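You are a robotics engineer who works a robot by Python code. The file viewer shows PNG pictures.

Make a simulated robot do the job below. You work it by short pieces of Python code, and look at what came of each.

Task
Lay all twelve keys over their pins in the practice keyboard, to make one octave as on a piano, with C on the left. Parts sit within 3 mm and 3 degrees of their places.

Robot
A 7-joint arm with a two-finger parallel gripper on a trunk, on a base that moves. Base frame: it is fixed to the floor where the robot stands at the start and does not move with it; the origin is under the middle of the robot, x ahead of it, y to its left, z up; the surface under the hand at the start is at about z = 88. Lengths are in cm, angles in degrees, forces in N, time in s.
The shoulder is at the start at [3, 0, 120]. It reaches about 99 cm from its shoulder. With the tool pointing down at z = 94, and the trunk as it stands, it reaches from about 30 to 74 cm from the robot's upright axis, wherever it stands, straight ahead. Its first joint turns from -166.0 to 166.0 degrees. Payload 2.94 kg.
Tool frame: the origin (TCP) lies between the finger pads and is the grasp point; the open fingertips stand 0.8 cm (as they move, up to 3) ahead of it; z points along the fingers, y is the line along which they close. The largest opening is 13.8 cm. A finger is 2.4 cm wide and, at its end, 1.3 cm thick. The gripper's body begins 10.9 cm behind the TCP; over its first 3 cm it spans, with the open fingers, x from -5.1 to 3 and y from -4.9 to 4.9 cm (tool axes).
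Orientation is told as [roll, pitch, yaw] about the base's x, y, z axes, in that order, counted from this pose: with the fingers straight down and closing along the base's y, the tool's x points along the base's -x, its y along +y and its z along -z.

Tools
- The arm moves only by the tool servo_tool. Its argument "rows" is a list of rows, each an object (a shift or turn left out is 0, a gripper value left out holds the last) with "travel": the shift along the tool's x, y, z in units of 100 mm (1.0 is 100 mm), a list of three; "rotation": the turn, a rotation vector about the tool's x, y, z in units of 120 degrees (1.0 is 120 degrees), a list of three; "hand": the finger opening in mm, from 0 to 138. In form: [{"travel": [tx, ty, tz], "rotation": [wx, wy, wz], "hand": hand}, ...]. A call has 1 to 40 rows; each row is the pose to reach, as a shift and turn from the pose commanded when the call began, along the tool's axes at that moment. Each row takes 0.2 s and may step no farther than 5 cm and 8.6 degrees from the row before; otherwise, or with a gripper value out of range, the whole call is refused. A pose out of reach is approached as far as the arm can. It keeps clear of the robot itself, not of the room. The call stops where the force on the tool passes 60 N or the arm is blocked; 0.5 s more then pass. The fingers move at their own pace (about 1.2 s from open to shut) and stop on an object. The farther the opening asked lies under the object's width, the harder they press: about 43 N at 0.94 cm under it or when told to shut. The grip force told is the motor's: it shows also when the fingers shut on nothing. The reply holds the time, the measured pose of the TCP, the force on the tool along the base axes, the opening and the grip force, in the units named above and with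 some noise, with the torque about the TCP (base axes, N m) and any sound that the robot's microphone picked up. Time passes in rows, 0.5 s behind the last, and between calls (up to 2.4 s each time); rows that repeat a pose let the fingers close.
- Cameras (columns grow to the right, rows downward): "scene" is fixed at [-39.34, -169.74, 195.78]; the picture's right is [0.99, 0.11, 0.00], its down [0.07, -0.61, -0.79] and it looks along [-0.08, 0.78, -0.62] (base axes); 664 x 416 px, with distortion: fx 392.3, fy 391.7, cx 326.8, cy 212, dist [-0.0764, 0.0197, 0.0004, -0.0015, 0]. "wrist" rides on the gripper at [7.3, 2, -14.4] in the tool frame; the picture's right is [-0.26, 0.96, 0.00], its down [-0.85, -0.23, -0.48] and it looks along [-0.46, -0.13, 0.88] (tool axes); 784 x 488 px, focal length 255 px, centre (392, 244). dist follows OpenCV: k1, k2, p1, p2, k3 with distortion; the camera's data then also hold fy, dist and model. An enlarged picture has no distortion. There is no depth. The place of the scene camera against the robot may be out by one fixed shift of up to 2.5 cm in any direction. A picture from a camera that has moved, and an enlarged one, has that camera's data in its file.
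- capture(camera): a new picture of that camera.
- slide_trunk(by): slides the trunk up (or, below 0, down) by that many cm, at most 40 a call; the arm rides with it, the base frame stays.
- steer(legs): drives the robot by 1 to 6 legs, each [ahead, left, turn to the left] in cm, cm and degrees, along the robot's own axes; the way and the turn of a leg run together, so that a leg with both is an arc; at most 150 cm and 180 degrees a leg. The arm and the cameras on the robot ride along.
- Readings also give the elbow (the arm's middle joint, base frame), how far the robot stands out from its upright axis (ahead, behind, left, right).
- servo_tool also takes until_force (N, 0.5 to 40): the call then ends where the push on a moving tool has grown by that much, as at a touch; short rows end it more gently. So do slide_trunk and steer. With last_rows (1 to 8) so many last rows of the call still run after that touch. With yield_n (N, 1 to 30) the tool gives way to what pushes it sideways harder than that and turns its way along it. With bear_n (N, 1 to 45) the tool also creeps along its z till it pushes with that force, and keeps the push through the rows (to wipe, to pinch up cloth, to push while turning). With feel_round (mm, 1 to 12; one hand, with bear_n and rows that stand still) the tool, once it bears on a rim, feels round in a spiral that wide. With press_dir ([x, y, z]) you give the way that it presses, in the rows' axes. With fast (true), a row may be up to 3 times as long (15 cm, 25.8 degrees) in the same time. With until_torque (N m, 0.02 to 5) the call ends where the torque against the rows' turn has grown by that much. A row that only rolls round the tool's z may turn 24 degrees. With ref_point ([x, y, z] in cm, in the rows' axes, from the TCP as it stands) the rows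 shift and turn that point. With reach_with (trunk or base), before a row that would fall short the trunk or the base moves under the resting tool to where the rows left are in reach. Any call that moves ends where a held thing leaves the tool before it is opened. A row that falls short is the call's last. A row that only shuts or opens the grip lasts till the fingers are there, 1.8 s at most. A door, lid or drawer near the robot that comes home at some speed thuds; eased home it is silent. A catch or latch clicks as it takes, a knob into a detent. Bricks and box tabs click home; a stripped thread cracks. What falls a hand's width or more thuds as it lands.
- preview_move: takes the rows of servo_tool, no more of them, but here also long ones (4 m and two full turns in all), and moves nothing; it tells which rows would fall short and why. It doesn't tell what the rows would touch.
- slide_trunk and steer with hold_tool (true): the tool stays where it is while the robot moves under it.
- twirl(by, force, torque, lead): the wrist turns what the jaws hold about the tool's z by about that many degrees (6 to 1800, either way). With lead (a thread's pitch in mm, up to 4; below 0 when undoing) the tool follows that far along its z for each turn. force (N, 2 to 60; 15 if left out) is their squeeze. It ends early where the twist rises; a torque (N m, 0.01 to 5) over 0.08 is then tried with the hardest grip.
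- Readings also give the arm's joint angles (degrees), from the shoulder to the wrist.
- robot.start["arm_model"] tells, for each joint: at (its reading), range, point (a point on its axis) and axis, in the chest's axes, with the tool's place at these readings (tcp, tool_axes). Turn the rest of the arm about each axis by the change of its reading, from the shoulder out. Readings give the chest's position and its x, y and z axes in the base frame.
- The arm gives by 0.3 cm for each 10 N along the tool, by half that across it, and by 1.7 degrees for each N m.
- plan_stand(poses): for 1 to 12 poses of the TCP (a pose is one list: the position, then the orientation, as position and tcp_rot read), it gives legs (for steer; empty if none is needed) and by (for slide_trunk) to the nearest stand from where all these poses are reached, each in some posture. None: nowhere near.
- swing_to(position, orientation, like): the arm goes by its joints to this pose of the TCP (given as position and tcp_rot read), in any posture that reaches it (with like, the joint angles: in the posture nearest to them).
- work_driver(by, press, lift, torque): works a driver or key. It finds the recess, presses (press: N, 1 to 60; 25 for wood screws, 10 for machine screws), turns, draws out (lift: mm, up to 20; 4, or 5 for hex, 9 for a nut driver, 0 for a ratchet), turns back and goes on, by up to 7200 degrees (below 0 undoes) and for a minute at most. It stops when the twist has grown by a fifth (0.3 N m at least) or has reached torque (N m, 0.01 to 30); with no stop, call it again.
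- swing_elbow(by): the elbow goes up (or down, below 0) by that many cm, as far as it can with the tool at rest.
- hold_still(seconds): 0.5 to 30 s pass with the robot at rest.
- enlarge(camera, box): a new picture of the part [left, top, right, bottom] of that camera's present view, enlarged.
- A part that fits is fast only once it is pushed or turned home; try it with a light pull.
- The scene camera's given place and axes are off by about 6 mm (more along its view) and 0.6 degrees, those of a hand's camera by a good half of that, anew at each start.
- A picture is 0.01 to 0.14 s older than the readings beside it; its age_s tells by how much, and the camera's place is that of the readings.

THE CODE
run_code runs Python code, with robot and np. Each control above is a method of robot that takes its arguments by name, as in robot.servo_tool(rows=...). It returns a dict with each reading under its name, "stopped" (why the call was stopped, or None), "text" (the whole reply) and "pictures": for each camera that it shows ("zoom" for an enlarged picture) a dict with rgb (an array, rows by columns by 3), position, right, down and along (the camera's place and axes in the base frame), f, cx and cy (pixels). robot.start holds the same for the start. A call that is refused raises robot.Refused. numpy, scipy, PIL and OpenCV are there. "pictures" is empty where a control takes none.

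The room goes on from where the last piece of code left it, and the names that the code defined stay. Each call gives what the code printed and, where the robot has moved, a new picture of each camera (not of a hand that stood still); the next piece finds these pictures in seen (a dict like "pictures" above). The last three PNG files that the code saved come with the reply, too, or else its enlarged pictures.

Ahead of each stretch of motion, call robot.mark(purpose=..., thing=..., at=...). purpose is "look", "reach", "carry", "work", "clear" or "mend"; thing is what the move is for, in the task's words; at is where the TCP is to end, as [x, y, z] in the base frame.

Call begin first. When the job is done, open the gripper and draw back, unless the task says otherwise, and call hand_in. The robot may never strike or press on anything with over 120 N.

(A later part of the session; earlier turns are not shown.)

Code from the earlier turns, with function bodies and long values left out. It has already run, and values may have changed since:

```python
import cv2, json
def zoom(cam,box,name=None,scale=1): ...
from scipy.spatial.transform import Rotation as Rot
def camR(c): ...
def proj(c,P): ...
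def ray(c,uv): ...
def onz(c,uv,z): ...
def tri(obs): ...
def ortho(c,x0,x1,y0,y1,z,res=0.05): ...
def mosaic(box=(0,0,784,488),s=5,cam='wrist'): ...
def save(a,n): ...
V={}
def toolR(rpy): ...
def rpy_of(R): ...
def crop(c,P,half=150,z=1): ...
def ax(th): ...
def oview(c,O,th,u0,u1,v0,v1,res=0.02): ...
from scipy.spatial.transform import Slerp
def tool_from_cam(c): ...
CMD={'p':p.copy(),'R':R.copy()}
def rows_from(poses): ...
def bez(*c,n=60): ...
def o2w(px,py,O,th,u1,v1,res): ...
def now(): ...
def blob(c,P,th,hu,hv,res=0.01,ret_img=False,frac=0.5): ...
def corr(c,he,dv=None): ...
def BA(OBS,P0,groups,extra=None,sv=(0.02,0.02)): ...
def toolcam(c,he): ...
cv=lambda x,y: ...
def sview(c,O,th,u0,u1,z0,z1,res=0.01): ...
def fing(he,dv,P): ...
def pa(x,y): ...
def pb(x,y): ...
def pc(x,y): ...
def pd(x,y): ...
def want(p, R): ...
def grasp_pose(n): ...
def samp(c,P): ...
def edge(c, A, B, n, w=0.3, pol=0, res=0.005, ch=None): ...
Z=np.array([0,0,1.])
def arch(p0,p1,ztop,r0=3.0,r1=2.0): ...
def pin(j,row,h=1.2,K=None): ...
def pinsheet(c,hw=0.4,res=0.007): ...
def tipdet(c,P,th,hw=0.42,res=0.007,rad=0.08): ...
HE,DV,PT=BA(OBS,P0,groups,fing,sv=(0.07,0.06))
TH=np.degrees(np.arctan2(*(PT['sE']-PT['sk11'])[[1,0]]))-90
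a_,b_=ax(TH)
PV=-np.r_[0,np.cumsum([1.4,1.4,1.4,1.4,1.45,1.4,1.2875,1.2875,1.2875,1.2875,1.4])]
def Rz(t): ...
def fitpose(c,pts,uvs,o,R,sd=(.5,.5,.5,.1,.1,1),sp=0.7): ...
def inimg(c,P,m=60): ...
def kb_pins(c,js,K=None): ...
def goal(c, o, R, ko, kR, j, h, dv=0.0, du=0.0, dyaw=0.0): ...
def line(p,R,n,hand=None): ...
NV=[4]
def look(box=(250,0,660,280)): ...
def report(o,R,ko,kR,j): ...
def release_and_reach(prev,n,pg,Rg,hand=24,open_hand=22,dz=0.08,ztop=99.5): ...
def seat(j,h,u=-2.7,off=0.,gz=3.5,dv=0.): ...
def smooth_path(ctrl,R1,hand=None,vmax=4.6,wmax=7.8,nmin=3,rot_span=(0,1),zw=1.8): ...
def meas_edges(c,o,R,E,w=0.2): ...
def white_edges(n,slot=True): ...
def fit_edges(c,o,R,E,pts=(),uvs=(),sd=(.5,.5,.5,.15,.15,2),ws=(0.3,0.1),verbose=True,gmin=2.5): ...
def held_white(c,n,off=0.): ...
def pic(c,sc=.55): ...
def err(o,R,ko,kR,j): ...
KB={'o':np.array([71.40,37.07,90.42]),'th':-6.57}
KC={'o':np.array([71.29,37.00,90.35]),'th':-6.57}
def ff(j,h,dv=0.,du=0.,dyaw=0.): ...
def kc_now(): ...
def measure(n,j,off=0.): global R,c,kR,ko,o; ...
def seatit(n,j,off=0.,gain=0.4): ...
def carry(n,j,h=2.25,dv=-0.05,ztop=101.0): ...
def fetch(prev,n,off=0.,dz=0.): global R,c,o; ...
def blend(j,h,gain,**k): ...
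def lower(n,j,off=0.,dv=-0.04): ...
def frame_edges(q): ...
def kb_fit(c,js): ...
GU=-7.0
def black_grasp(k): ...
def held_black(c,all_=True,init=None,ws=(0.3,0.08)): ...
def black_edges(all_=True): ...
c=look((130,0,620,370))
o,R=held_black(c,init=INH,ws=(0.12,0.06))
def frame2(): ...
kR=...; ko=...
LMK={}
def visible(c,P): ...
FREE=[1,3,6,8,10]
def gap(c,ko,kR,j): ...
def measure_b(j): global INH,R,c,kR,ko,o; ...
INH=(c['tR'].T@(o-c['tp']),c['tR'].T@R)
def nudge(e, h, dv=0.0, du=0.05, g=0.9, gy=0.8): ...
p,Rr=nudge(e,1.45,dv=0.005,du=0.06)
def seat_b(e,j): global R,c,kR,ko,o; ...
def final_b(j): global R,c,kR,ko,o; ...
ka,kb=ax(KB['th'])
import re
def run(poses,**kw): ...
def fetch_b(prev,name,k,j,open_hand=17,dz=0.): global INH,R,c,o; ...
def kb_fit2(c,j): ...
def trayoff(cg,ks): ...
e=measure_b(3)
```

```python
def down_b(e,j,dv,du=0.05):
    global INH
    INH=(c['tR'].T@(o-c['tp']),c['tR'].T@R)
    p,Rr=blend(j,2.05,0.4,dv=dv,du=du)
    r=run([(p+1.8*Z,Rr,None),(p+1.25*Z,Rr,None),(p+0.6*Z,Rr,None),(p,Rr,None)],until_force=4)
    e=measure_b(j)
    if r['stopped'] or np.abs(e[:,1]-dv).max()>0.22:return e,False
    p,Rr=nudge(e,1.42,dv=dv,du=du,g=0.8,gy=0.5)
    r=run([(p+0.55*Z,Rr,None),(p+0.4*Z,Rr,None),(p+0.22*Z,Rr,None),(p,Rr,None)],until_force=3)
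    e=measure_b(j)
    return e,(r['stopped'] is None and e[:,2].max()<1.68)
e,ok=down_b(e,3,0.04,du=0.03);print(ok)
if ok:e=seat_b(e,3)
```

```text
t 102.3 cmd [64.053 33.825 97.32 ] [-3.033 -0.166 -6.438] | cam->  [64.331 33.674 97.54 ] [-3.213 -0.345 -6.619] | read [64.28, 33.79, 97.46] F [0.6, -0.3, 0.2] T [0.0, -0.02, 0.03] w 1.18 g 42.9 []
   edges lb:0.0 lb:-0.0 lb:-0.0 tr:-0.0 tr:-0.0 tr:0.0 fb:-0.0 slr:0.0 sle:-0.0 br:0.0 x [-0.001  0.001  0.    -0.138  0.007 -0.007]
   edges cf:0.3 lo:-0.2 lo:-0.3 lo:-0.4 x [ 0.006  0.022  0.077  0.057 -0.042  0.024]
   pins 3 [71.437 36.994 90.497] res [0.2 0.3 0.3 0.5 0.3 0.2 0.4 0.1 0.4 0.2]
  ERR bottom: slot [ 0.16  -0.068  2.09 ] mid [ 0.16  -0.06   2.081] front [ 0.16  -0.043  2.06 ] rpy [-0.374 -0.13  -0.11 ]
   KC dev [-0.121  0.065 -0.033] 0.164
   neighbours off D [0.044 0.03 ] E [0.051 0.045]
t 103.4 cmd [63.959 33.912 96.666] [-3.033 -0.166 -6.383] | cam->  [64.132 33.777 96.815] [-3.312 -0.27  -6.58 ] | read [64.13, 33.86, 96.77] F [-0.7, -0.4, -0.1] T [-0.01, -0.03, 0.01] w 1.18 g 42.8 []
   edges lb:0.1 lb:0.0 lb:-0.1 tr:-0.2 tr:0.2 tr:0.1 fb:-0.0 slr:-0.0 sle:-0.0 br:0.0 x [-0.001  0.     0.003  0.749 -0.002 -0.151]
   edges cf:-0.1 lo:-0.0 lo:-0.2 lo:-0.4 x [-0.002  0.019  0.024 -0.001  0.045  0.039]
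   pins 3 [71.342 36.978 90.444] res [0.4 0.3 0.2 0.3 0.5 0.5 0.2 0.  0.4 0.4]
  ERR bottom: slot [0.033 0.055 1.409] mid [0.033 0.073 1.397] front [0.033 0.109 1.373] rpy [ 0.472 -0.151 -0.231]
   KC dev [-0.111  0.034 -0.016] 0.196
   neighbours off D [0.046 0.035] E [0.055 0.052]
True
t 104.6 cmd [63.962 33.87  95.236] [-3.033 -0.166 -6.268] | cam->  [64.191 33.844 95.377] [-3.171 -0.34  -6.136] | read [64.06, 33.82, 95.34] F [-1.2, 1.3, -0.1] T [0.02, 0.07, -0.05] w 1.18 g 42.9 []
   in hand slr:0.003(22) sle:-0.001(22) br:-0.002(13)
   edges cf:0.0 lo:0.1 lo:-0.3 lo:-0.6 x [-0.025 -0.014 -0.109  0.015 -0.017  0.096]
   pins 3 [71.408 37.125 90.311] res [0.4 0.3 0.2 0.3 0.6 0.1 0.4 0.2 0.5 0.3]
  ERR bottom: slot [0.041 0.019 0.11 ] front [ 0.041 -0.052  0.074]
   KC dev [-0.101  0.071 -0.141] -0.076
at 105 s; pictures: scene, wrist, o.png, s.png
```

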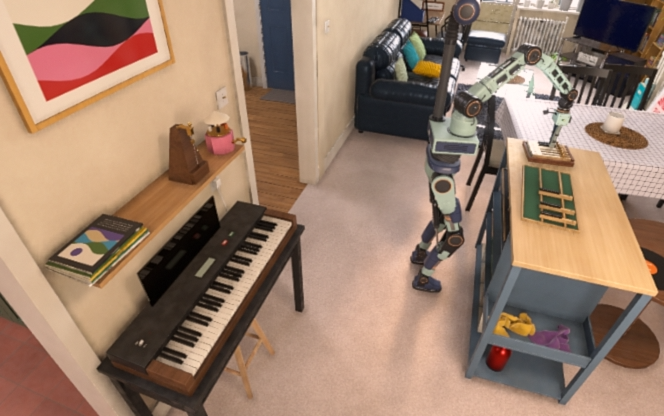

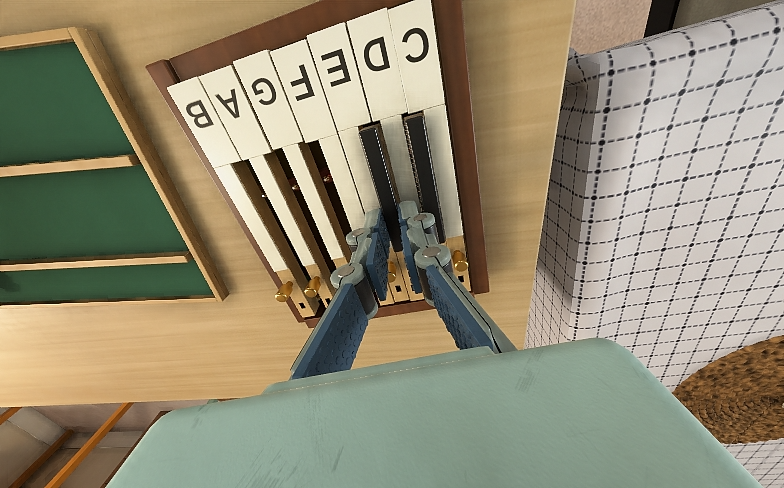

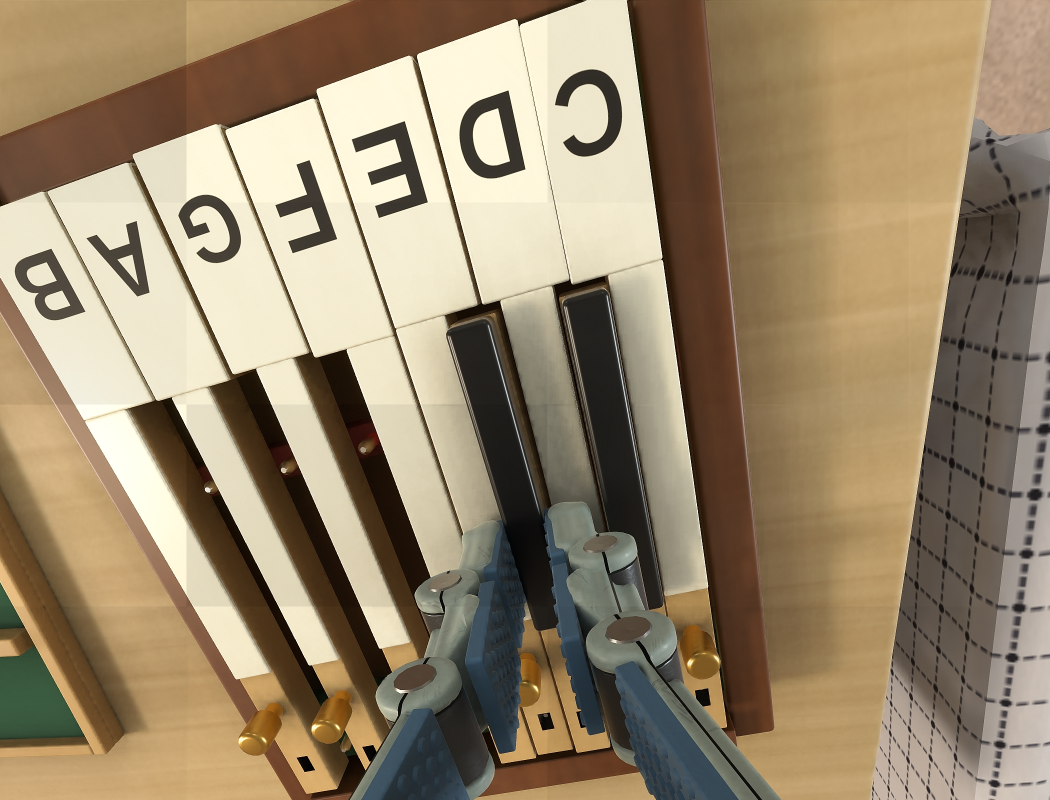

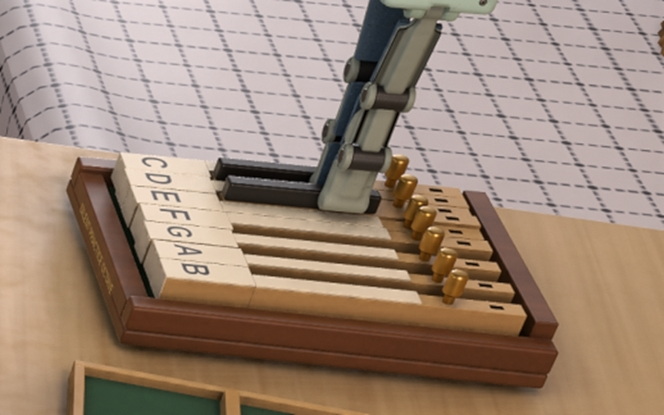

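```python
FREE.remove(3)
KC['o']+=np.array([-0.05,0.02,-0.03]);KC['th']+=0.05
VB=0.15
def fetch_b(prev,name,k,j,open_hand=17,dz=0.,shift=0.):
    global c,o,R,INH
    pg,Rg=black_grasp(k);pg=pg+VB*b_-0.1*a_
    robot.mark(purpose='clear',thing=prev,at=[CMD['p'][0],CMD['p'][1],99.0])
    if open_hand:
        r=run([(CMD['p']-dz*Z,CMD['R'],None)]*(dz>0)+[(CMD['p']-dz*Z,CMD['R'],open_hand)])
        assert r['width']>1.4 and r['grip_force']<2
    robot.mark(purpose='reach',thing=name,at=pg.tolist())
    p0=CMD['p']+shift*kb+0.35*Z
    path=smooth_path(arch(p0,pg+0.8*Z,99.3,r0=2.0,r1=2.0),Rg)
    path=[(p0,CMD['R'],None)]+[(q[0],q[1],24 if i>3 else None) for i,q in enumerate(path)]
    r=run(path+[(pg+0.3*Z,Rg,None),(pg,Rg,None),(pg,Rg,0)])
    c=look((200,60,620,340));o,R=held_black(c);INH=(c['tR'].T@(o-c['tp']),c['tR'].T@R)
    assert 1.05<r['width']<1.27 and r['stopped'] is None
    p,Rr=ff(j,4.3,du=0.04)
    robot.mark(purpose='carry',thing=name,at=(p-4.3*Z).tolist())
    run(smooth_path(arch(CMD['p'],p+0.6*Z,101.8),Rr)+[(p+0.25*Z,Rr,None),(p,Rr,None)])
    return measure_b(j)
e=fetch_b('D sharp key','black key for F sharp','k6',6,open_hand=16,dz=0.08)
```

```text
t 105.2 cmd [63.962 33.87  95.156] [-3.033 -0.166 -6.268] | cam->  [64.112 33.662 95.379] [-3.297 -0.378 -6.214] | read [64.05, 33.88, 95.36] F [-0.1, 0.2, 0.0] T [0.02, 0.02, -0.01] w 1.65 g 0.1 []
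t 110.0 cmd [ 50.59  -11.407  94.58 ] [  0.      0.    -16.279] | cam->  [ 50.749 -11.486  94.878] [ -0.309   0.102 -16.059] | read [50.63, -11.46, 94.77] F [-0.3, -0.2, 0.0] T [0.03, 0.01, 0.02] w 1.16 g 43.1 []
   edges lb:-0.1 lb:0.0 lb:0.1 tr:-0.1 tr:0.1 tr:0.1 fb:0.0 slr:-0.2 sle:-0.1 br:0.0 x [-0.097 -0.057 -0.157 -2.165  0.022 -0.045]
t 113.8 cmd [63.447 29.396 99.754] [ 2.165 -0.023 -6.435] | cam->  [ 63.547  29.187 100.042] [ 2.329 -0.021 -6.467] | read [63.44, 29.32, 99.98] F [0.0, 0.8, -0.5] T [0.02, 0.01, -0.03] w 1.16 g 42.6 []
   edges lb:-0.1 lb:0.0 lb:0.1 tr:0.0 tr:0.1 tr:0.1 fb:0.0 slr:-0.2 sle:-0.0 br:0.0 x [-0.003  0.006  0.003 -0.098  0.022  0.022]
   edges cf:-0.5 lo:-0.5 lo:-0.5 lo:-0.6 x [ 0.015 -0.01   0.128  0.147 -0.06  -0.042]
   pins 2 [71.315 36.943 90.548] res [0.2 0.1 0.6 1.6 0.7 0.3 0.2 0.3 0.2]
  ERR bottom: slot [ 0.081 -0.025  4.346] mid [ 0.081 -0.034  4.352] front [ 0.081 -0.053  4.366] rpy [-0.081  0.084  0.122]
   KC dev [-0.015  0.052 -0.021] -0.1
   neighbours off F [0.04  0.037] G [0.044 0.042]
at 114 s; pictures: scene, wrist, o.png
```

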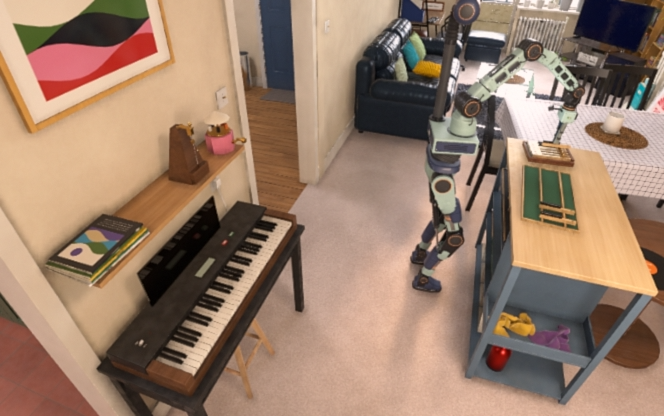

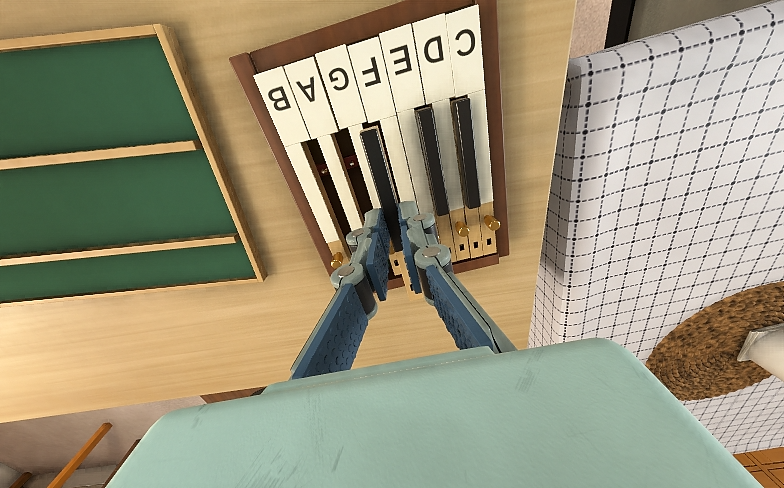

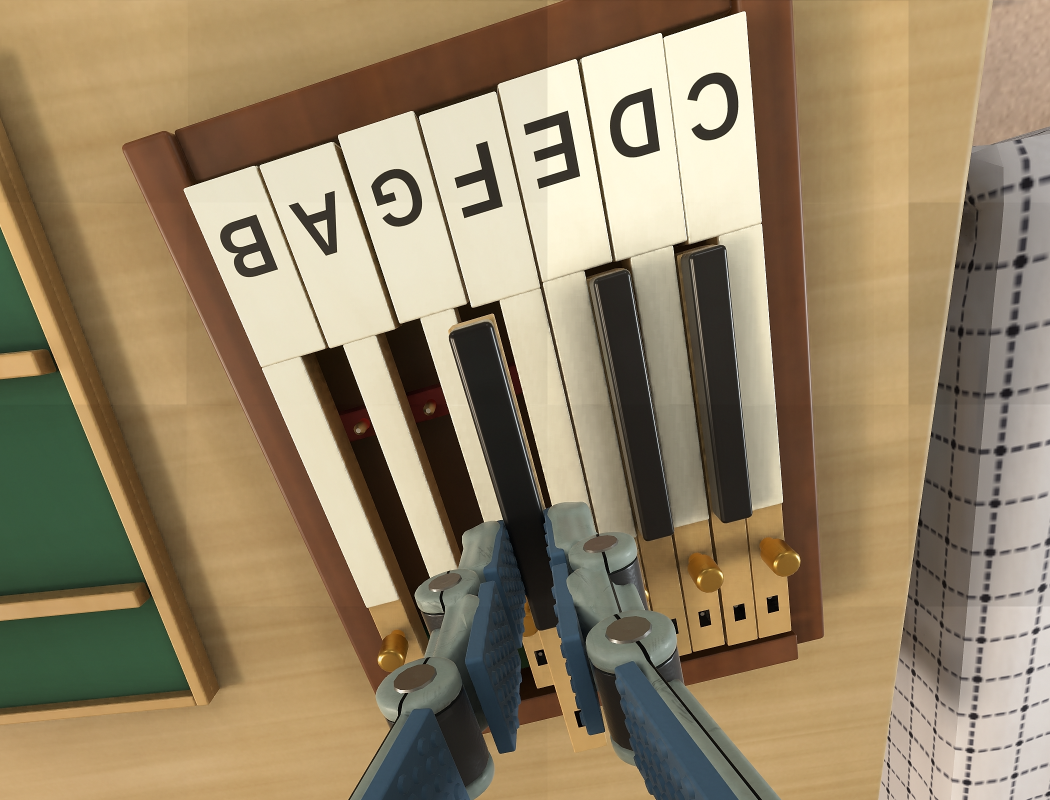

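```python
e,ok=down_b(e,6,0.04,du=0.06);print(ok)
if ok:e=seat_b(e,6)
```

```text
t 115.1 cmd [63.455 29.445 97.477] [ 2.263 -0.045 -6.498] | cam->  [63.538 29.272 97.699] [ 2.396 -0.085 -6.382] | read [63.4, 29.45, 97.71] F [-0.7, 0.2, -0.1] T [-0.01, 0.0, 0.01] w 1.16 g 42.7 []
   edges lb:-0.0 lb:0.0 lb:0.0 tr:0.0 tr:0.0 tr:0.1 fb:0.0 slr:-0.2 sle:-0.0 br:0.0 x [ 0.     0.002 -0.001 -0.207  0.007 -0.019]
   edges cf:-0.3 lo:-0.3 lo:-0.5 lo:-0.8 x [ 0.002  0.015  0.098  0.25  -0.11   0.024]
   pins 2 [71.425 36.942 90.518] res [0.3 0.1 1.  2.  0.5 0.3 0.3 0.4 0.2]
  ERR bottom: slot [-0.052  0.058  2.054] mid [-0.052  0.048  2.06 ] front [-0.052  0.029  2.072] rpy [-0.325  0.078  0.122]
   KC dev [0.112 0.015 0.016] -0.182
   neighbours off F [0.043 0.039] G [0.046 0.045]
t 116.4 cmd [63.544 29.432 96.833] [ 2.263 -0.045 -6.559] | cam->  [63.61  29.181 96.85 ] [ 2.341 -0.157 -6.507] | read [63.56, 29.33, 96.97] F [-0.3, 0.8, -0.5] T [-0.03, -0.06, 0.0] w 1.16 g 42.6 []
   edges lb:-0.1 lb:-0.0 lb:0.1 tr:0.1 tr:-0.0 tr:0.1 fb:0.0 slr:-0.2 sle:-0.0 br:-0.0 x [ 0.001  0.003 -0.002 -0.021  0.004  0.02 ]
   edges cf:-0.1 lo:0.1 lo:-0.5 lo:-1.0 x [ 0.013 -0.029  0.008  0.245 -0.145 -0.115]
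   pins 2 [71.39  36.882 90.428] res [0.3 0.1 2.4 0.8 0.3 0.2 0.3 0.2]
  ERR bottom: slot [0.085 0.023 1.302] mid [0.085 0.009 1.305] front [ 0.085 -0.018  1.311] rpy [-0.188  0.039  0.175]
   KC dev [0.094 0.033 0.132] -0.257
   neighbours off F [0.041 0.041] G [0.045 0.045]
True
t 117.5 cmd [63.526 29.434 95.487] [ 2.263 -0.045 -6.646] | cam->  [63.696 29.251 95.618] [ 2.319 -0.06  -6.488] | read [63.5, 29.45, 95.67] F [0.1, -0.2, 0.5] T [0.03, 0.01, 0.0] w 1.16 g 42.3 []
   in hand slr:-0.007(22) sle:-0.000(21) br:-0.001(12)
   edges cf:-0.2 lo:0.2 lo:-0.3 lo:-0.9 x [ 0.003 -0.019 -0.018  0.177 -0.073 -0.077]
   pins 2 [71.437 36.938 90.402] res [0.4 0.3 1.6 0.4 0.1 0.3 0.2]
  ERR bottom: slot [0.104 0.033 0.076] front [0.104 0.001 0.089]
   KC dev [ 0.037  0.021 -0.008] -0.326
at 118 s; pictures: scene, wrist, o.png, s.png
```

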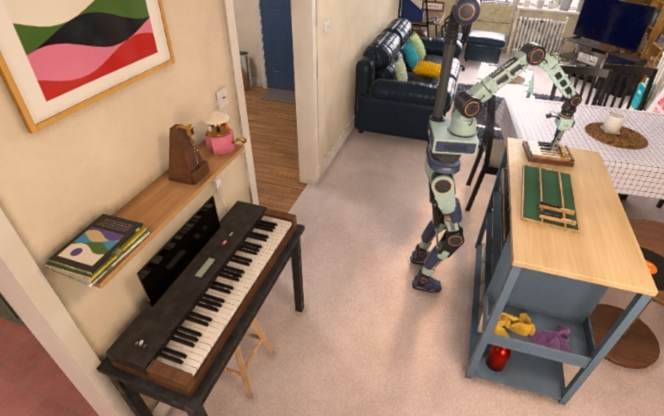

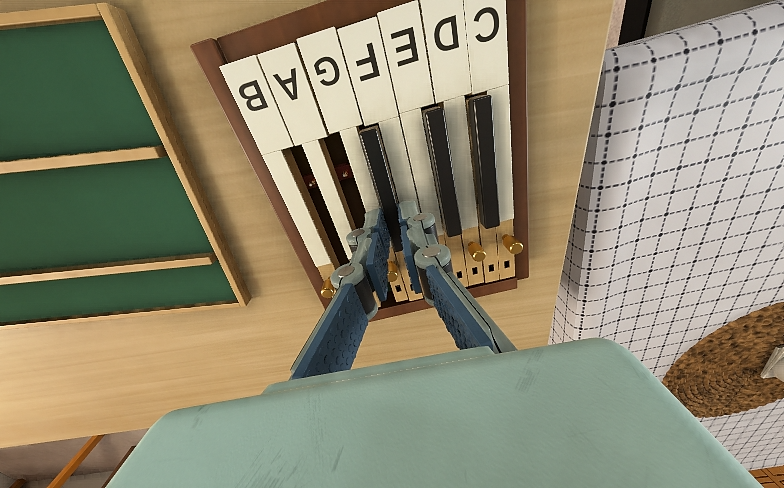

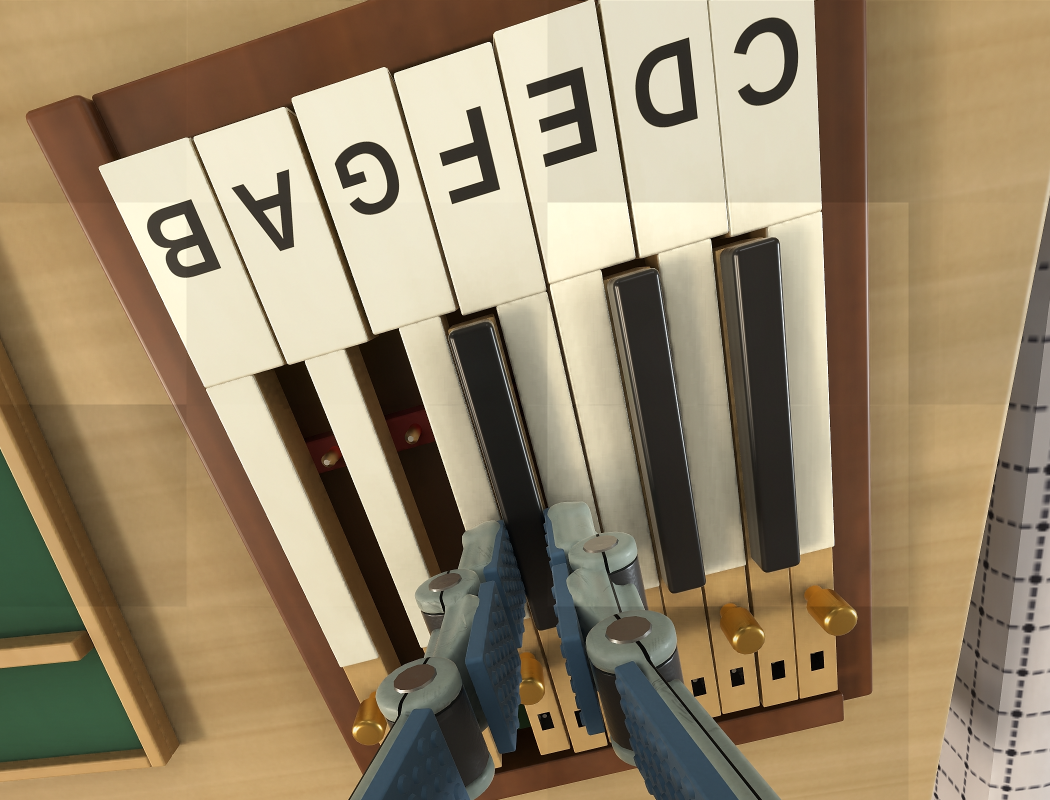

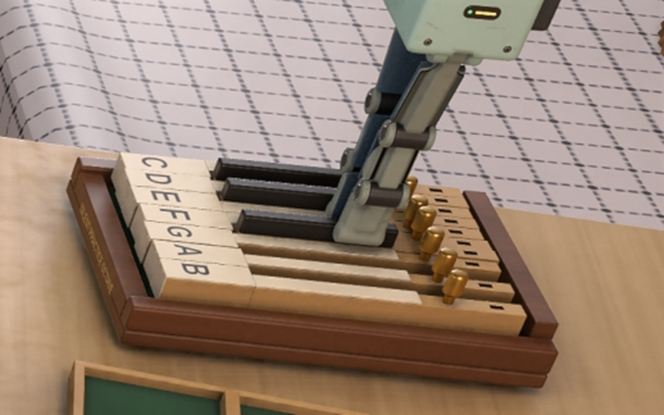

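```python
FREE.remove(6);LMK.pop('D')
def kb_fit2(c,j):
    pts,uvs=[],[];K0=Rz(KB['th'])
    d=[]
    for n in 'EFGAB':
        P=KB['o']+K0@LMK[n]
        for dv in(0,-.35,.35):
            b=blob(c,P+K0@[0,dv,0],KB['th'],1.4,1.1)
            if b is not None and b[2][2]>0.6:d.append(b[1]-P);break
    K={'o':KB['o']+np.median(d,0),'th':KB['th']}
    for jj in FREE:
        if jj==j:continue
        uv,W,s=tipdet(c,pin(jj,1,K=K),KB['th'],hw=0.35)
        if s>0.6:pts.append([-10.7,PV[jj],1.2]);uvs.append(uv)
    npin=len(pts)
    for n,q in LMK.items():
        P=K['o']+K0@q
        if not(visible(c,P+K0@[-1,1,0]) and visible(c,P+K0@[-1,-1,0])):continue
        b=blob(c,P,KB['th'],1.3,1.05)
        if b is not None:pts.append(q);uvs.append(b[0])
    E=[e for e in frame2() if e[0]!='ro' and not(e[0]=='lo' and e[1][0]<-18) and visible(c,K['o']+K0@np.array(e[1])) and visible(c,K['o']+K0@np.array(e[2]))]
    k1,k2=fit_edges(c,K['o'],K0,E,pts,uvs,sd=(.2,.2,.15,.08,.08,.15),ws=(0.15,0.08))
    print('   pins',npin,k1,'res',np.round(np.linalg.norm(proj(c,k1+np.array(pts)@k2.T)-uvs,axis=1),1))
    return k1,k2
def black_grasp(k):
    p=PT['s'+k]+GU*a_;p[2]=94.68;return p,toolR([0,0,TH])
KC['o']+=np.array([0.03,0.02,0.01]);KC['th']-=0.09
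VB=0.1
e=fetch_b('F sharp key','black key for G sharp','k9',8,open_hand=19,dz=0.08)
```

```text
t 118.2 cmd [63.526 29.434 95.407] [ 2.263 -0.045 -6.646] | cam->  [63.644 29.376 95.558] [ 2.27   0.028 -6.452] | read [63.52, 29.32, 95.39] F [0.6, 0.4, 0.6] T [0.02, 0.0, 0.01] w 1.9 g 0.0 []
t 123.4 cmd [ 47.287 -22.704  94.68 ] [  0.      0.    -16.279] | cam->  [ 47.346 -22.908  94.911] [ -0.153   0.116 -16.062] | read [47.35, -22.81, 94.85] F [0.3, -0.3, 0.6] T [-0.03, -0.03, -0.02] w 1.16 g 42.6 []
   edges lb:0.0 lb:-0.0 lb:0.0 tr:-0.0 tr:0.0 tr:0.1 fb:0.0 slr:-0.0 sle:-0.1 br:0.0 x [-0.097 -0.007 -0.156  0.81   0.04  -0.168]
t 127.5 cmd [63.182 26.99  99.761] [-0.81  -0.039 -6.401] | cam->  [63.429 26.963 99.887] [-0.815  0.028 -6.406] | read [63.12, 27.07, 99.88] F [-0.4, -0.2, -1.3] T [-0.01, -0.02, 0.01] w 1.16 g 42.5 []
   edges lb:-0.0 lb:-0.0 lb:0.0 tr:0.0 tr:0.1 tr:0.0 fb:-0.0 slr:-0.1 sle:-0.0 br:0.0 x [-0.004  0.012  0.003 -0.016  0.025  0.083]
   edges cf:-0.1 lo:0.0 lo:-0.2 lo:-0.5 x [ 0.005  0.014  0.082  0.12  -0.052  0.021]
   pins 1 [71.504 36.996 90.502] res [0.3 1.  0.3 0.1 0.4 0.1]
  ERR bottom: slot [0.022 0.116 4.232] mid [0.022 0.112 4.243] front [0.022 0.103 4.266] rpy [-0.142  0.145  0.057]
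   KC dev [-0.004 -0.097  0.086] 0.026
   neighbours off G [0.038 0.037] A [-0.031 -0.03 ]
at 128 s; pictures: scene, wrist, o.png
```

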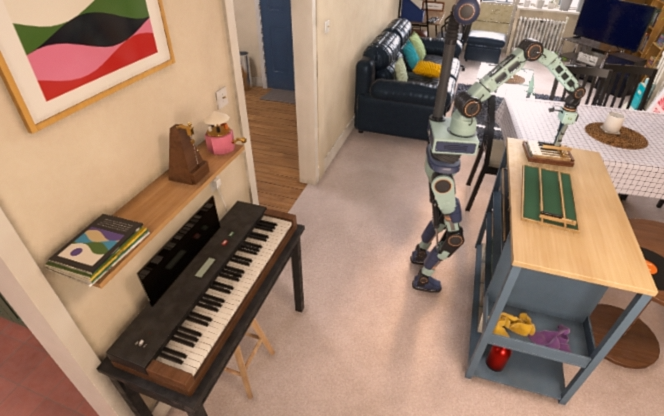

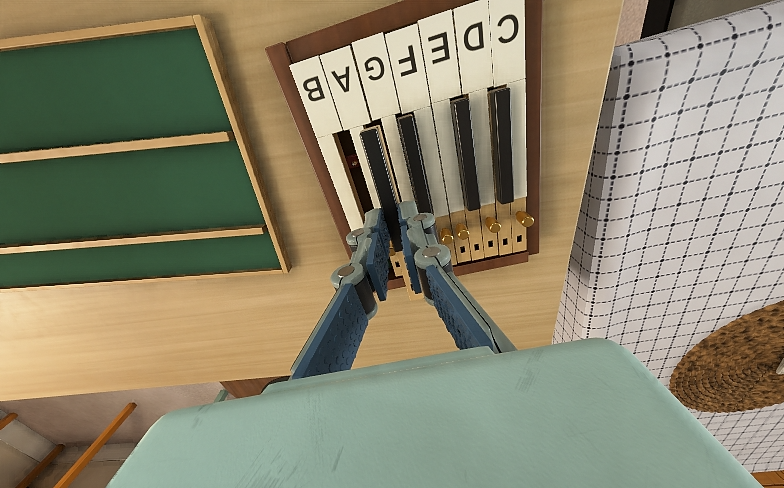

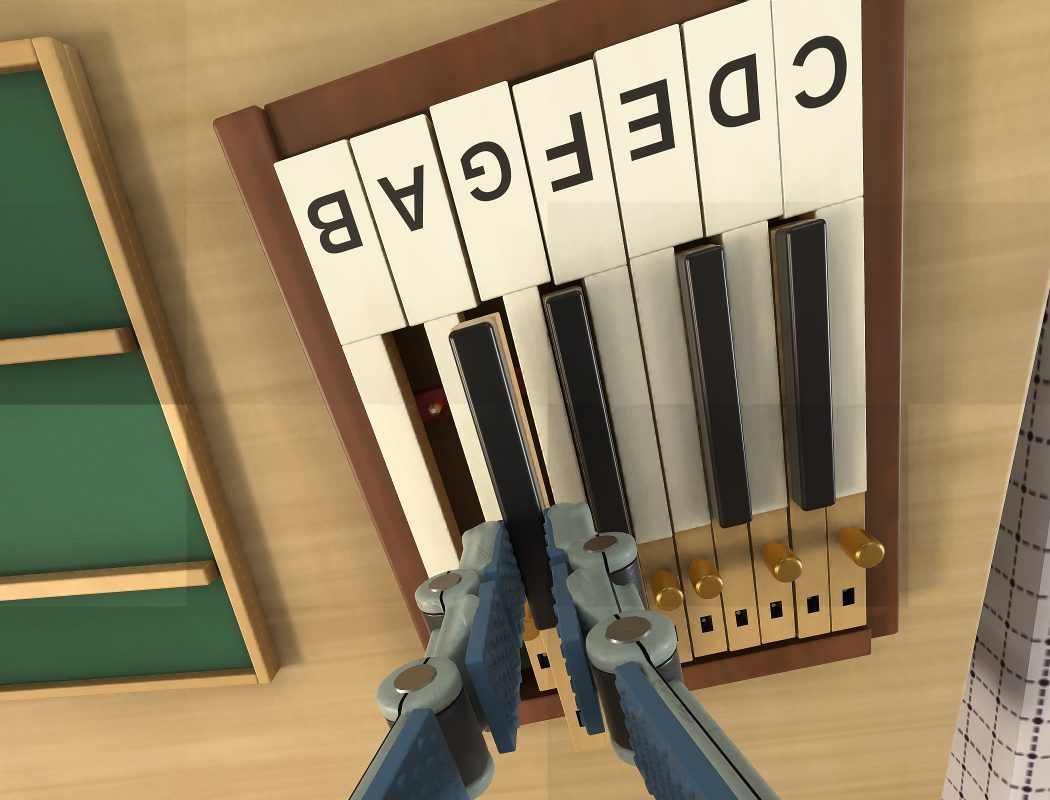

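```python
e,ok=down_b(e,8,-0.01,du=0.04);print(ok)
if ok:e=seat_b(e,8)
```

```text
t 128.8 cmd [63.18  26.931 97.527] [-0.794 -0.064 -6.474] | cam->  [63.315 26.682 97.702] [-0.829 -0.011 -6.464] | read [63.29, 26.85, 97.7] F [0.3, 0.1, -0.7] T [0.01, 0.02, -0.02] w 1.16 g 42.6 []
   edges lb:0.0 lb:0.0 lb:-0.0 tr:-0.0 tr:-0.0 tr:0.1 fb:0.0 slr:-0.1 sle:-0.0 br:0.0 x [ 0.     0.002 -0.001 -0.095  0.006  0.009]
   edges cf:-0.2 lo:0.0 lo:-0.2 lo:-0.5 x [ 0.01   0.004  0.091  0.149 -0.076 -0.014]
   pins 1 [71.395 36.91  90.511] res [0.3 1.1 0.3 0.1 0.3 0.3]
  ERR bottom: slot [ 0.048 -0.091  2.048] mid [ 0.048 -0.094  2.059] front [ 0.048 -0.1    2.08 ] rpy [-0.279  0.135  0.043]
   KC dev [-0.001  0.039  0.046] -0.024
   neighbours off G [0.037 0.032] A [-0.034 -0.036]
t 129.9 cmd [63.181 27.    96.882] [-0.794 -0.064 -6.495] | cam->  [63.396 26.777 97.112] [-0.753  0.045 -6.423] | read [63.15, 26.97, 96.98] F [0.6, 0.1, 0.0] T [0.01, -0.01, 0.02] w 1.16 g 42.9 []
   edges lb:0.2 lb:-0.0 lb:-0.1 tr:-0.4 tr:0.2 tr:0.1 fb:-0.0 slr:0.1 sle:-0.0 br:0.0 x [ 0.001  0.007 -0.003 -0.83  -0.001 -0.071]
   edges cf:-0.4 lo:0.0 lo:-0.2 lo:-0.5 x [ 0.009  0.01   0.139  0.21  -0.038  0.004]
   pins 1 [71.42  36.868 90.559] res [0.3 1.5 0.2 0.3 0.1 0.5]
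  ERR bottom: slot [0.077 0.047 1.413] mid [0.077 0.048 1.424] front [0.077 0.05  1.447] rpy [-1.     0.146 -0.013]
   KC dev [-0.054 -0.029  0.039] -0.069
   neighbours off G [0.038 0.036] A [-0.032 -0.03 ]
True
t 131.0 cmd [63.164 26.977 95.411] [-0.794 -0.064 -6.489] | cam->  [63.21  26.843 95.602] [-0.784 -0.023 -6.459] | read [63.14, 26.9, 95.61] F [0.6, -0.4, 2.1] T [0.02, 0.08, 0.02] w 1.16 g 42.9 []
   in hand slr:-0.005(21) sle:-0.000(20) br:-0.001(13)
   edges cf:-0.4 lo:0.2 lo:-0.1 lo:-0.6 x [ 0.002  0.002  0.044  0.171 -0.04  -0.014]
   pins 1 [71.405 36.989 90.464] res [0.6 0.8 0.1 0.3 0.3]
  ERR bottom: slot [-0.078 -0.022  0.002] front [-0.078 -0.032  0.021]
   KC dev [ 0.1    0.003 -0.017] -0.044
at 131 s; pictures: scene, wrist, o.png, s.png
```

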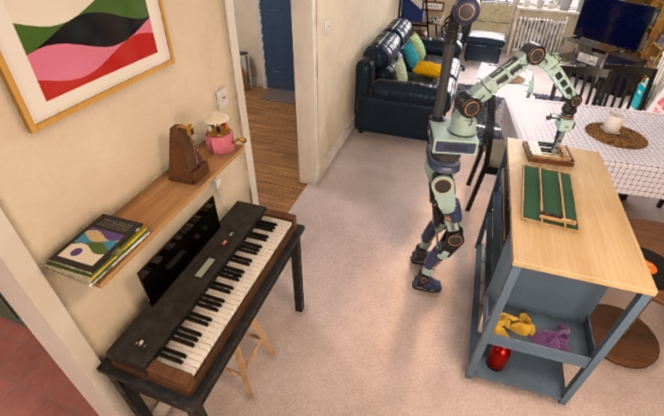

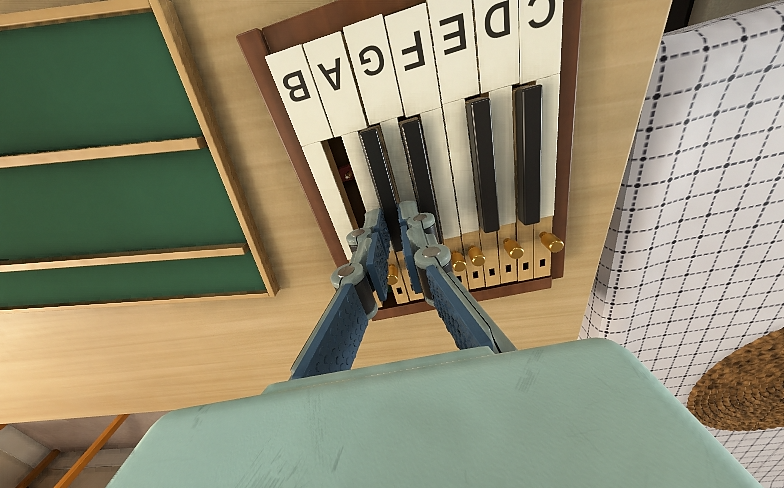

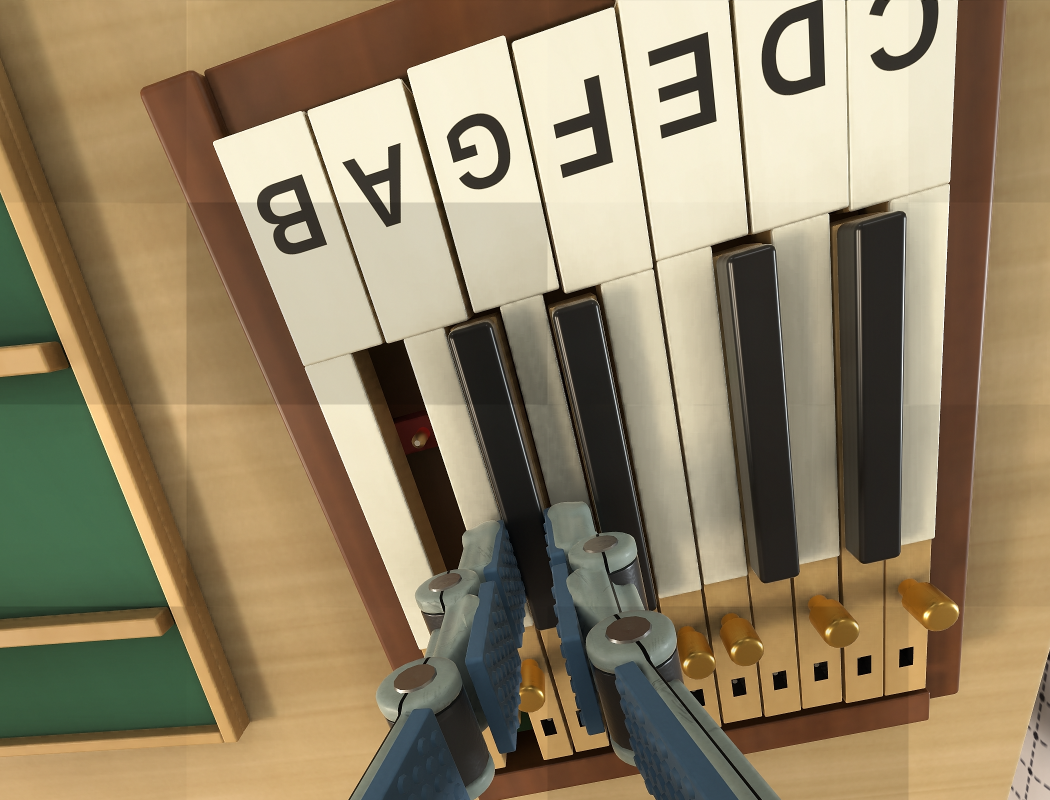

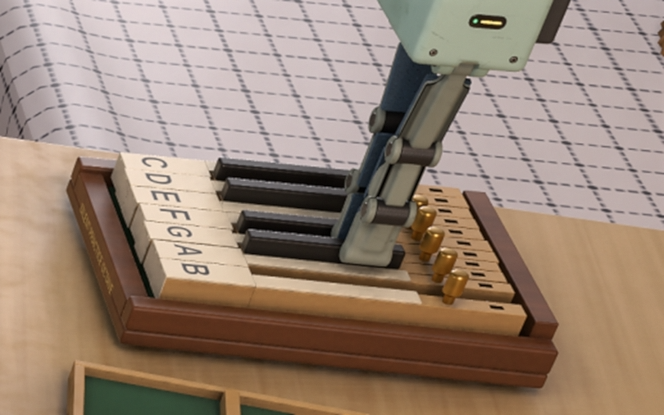

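```python
robot.mark(purpose='clear',thing='G sharp key',at=[CMD['p'][0],CMD['p'][1],99.0])
r=run([(CMD['p'],CMD['R'],14.7)])
zz=zoom('wrist',[335,160,465,241]);save(zz['rgb'],'o.png')
```

```text
t 132.0 cmd [63.164 26.977 95.411] [-0.794 -0.064 -6.489] | cam->  [63.121 26.751 95.413] [-0.767 -0.038 -6.509] | read [63.06, 26.88, 95.32] F [0.1, 0.3, 0.5] T [-0.02, 0.0, -0.01] w 1.45 g 0.0 [('mean force', [-0.5, -0.04, 2.24])]
at 132 s; pictures: scene, wrist, o.png
```

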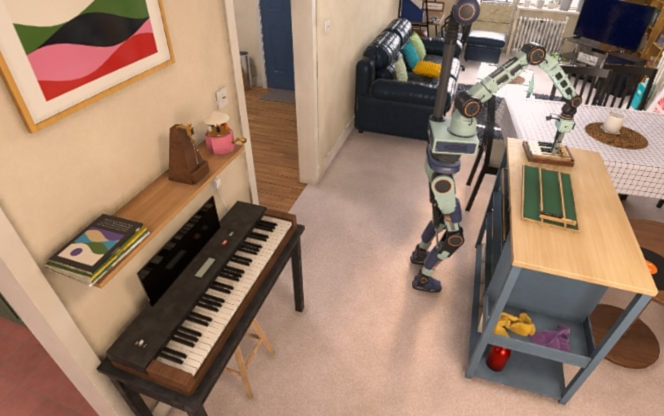

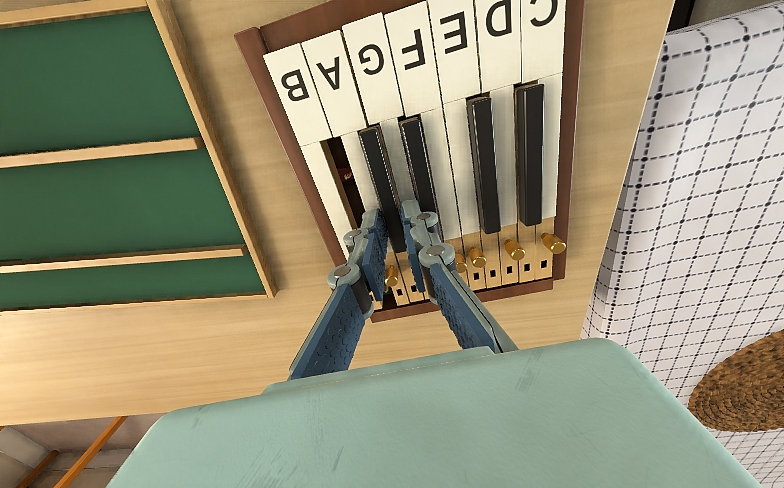

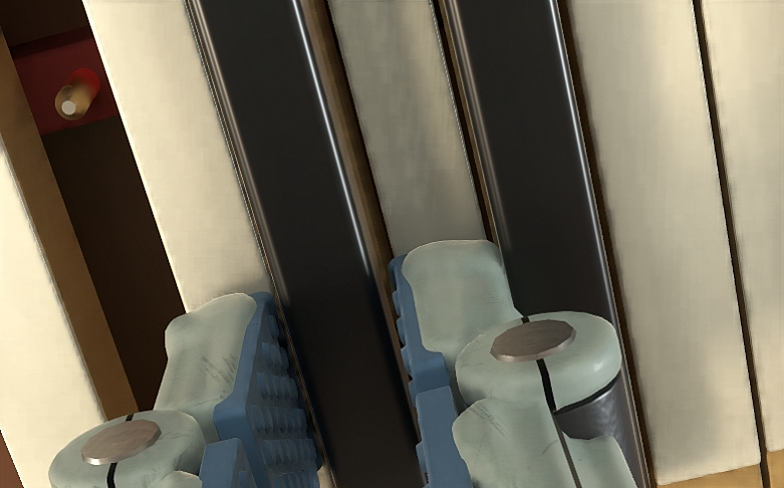

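```python
FREE.remove(8)
e=fetch_b('G sharp key','black key for A sharp','k11',10,open_hand=0)
```

```text
t 137.4 cmd [ 45.097 -30.209  94.68 ] [  0.      0.    -16.279] | cam->  [ 45.122 -30.39   94.919] [  0.044   0.307 -16.086] | read [45.14, -30.29, 94.85] F [-0.2, 0.6, -0.1] T [-0.02, 0.01, 0.04] w 1.16 g 43.0 []
   edges lb:-0.0 lb:-0.0 lb:0.0 tr:-0.0 tr:0.0 tr:0.1 fb:0.0 slr:-0.1 sle:0.0 br:-0.1 x [-0.056 -0.016 -0.165  0.501 -0.08  -0.205]
t 142.1 cmd [62.853 24.421 99.784] [-0.501  0.081 -6.365] | cam->  [63.043 24.282 99.859] [-0.532 -0.076 -6.398] | read [62.94, 24.27, 99.86] F [0.3, -0.2, 0.0] T [-0.01, -0.01, -0.01] w 1.16 g 42.7 []
   edges lb:-0.2 lb:-0.0 lb:0.1 tr:0.6 tr:-0.2 tr:-0.1 fb:0.0 slr:-0.2 sle:0.0 br:-0.0 x [-0.005  0.014  0.007  0.788 -0.011  0.221]
   edges cf:-0.2 lo:-0.1 lo:-0.2 lo:-0.3 x [ 0.012 -0.006  0.109  0.108 -0.065 -0.01 ]
   pins 0 [71.464 36.977 90.529] res [1.3 0.3 0.1 0.3 0.3]
  ERR bottom: slot [0.043 0.039 4.188] mid [0.043 0.024 4.18 ] front [ 0.044 -0.007  4.164] rpy [ 0.65  -0.104  0.199]
   KC dev [ 0.013 -0.004  0.163] 0.023
   neighbours off A [-0.042 -0.043] B [-0.032 -0.035]
at 142 s; pictures: scene, wrist, o.png
```

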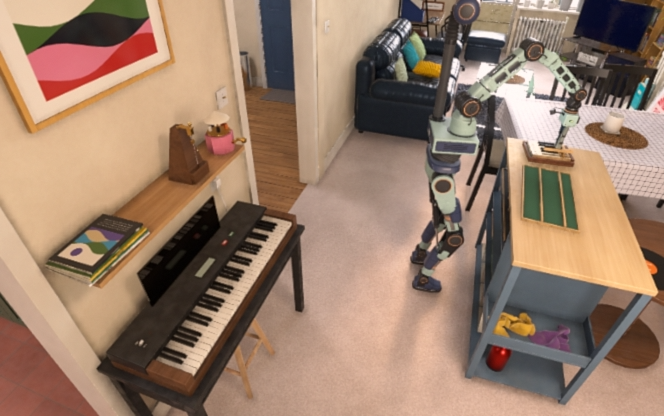

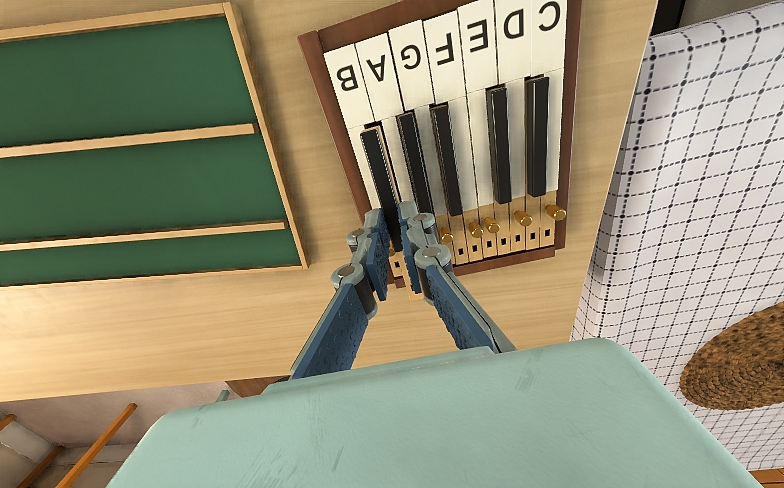

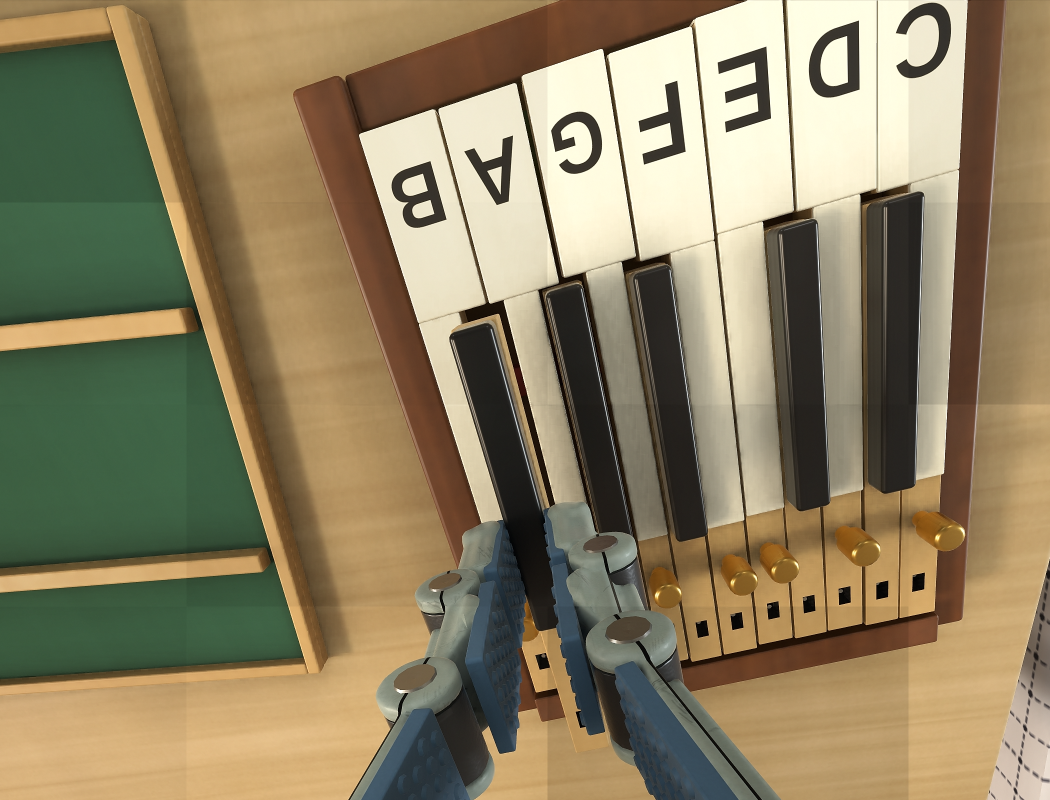

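```python
R=R@Rot.from_euler('xyz',[-0.7,0,-0.12],degrees=True).as_matrix()   # one tail edge was read against B's wood
e,ok=down_b(e,10,-0.03,du=0.05);print(ok)
if ok:e=seat_b(e,10)
```

```text
t 143.5 cmd [62.866 24.387 97.581] [-0.59   0.091 -6.457] | cam->  [62.946 24.322 97.638] [-0.516 -0.074 -6.344] | read [62.89, 24.32, 97.62] F [-0.2, -0.5, -0.7] T [-0.02, -0.01, 0.0] w 1.16 g 42.3 []
   edges lb:0.0 lb:0.0 lb:-0.0 tr:-0.0 tr:-0.0 tr:0.1 fb:0.0 slr:-0.0 sle:0.0 br:-0.0 x [ 0.     0.005 -0.002 -0.185 -0.006  0.029]
   edges cf:-0.2 lo:0.0 lo:-0.1 lo:-0.4 x [-0.003  0.022  0.113  0.127 -0.064  0.069]
   pins 0 [71.33  37.031 90.533] res [1.  0.3 0.3 0.6]
  ERR bottom: slot [0.059 0.015 1.965] mid [0.059 0.008 1.957] front [ 0.059 -0.004  1.94 ] rpy [-0.238 -0.107  0.082]
   KC dev [-0.01  -0.024  0.185] -0.044
   neighbours off A [-0.043 -0.044] B [-0.031 -0.037]
t 144.6 cmd [62.855 24.361 97.049] [-0.59   0.091 -6.498] | cam->  [62.906 24.326 97.14 ] [-0.524 -0.081 -6.376] | read [62.77, 24.32, 97.13] F [0.2, 0.1, -0.3] T [0.0, 0.02, -0.02] w 1.16 g 42.5 []
   edges lb:0.1 lb:-0.0 lb:-0.1 tr:-0.2 tr:0.1 tr:0.1 fb:0.0 slr:-0.0 sle:0.0 br:-0.0 x [ 0.     0.007 -0.003 -0.48  -0.011 -0.001]
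   edges cf:-0.1 lo:0.0 lo:-0.1 lo:-0.4 x [-0.002  0.013  0.045  0.12  -0.097  0.02 ]
   pins 0 [71.385 37.031 90.465] res [0.9 0.3 0.4 0.4]
  ERR bottom: slot [-0.022 -0.004  1.532] mid [-0.022 -0.01   1.526] front [-0.022 -0.021  1.512] rpy [-0.534 -0.087  0.069]
   KC dev [ 0.074 -0.054  0.085] -0.102
   neighbours off A [-0.042 -0.044] B [-0.027 -0.032]
True
t 145.8 cmd [62.891 24.363 95.487] [-0.59   0.091 -6.533] | cam->  [62.997 24.171 95.769] [-0.493 -0.009 -6.418] | read [62.69, 24.43, 95.69] F [-0.7, 0.2, -0.1] T [0.01, -0.02, 0.04] w 1.16 g 42.3 []
   in hand slr:-0.008(22) sle:0.001(21) br:-0.002(13)
   edges cf:-0.3 lo:0.0 lo:-0.1 lo:-0.4 x [ 0.013 -0.004  0.101  0.163 -0.068 -0.027]
   pins 0 [71.537 36.883 90.521] res [1.  0.4 0.3 0.6]
  ERR bottom: slot [-0.08  -0.017  0.11 ] front [-0.08  -0.034  0.103]
   KC dev [ 0.171 -0.045 -0.051] -0.143
at 146 s; pictures: scene, wrist, o.png, s.png
```

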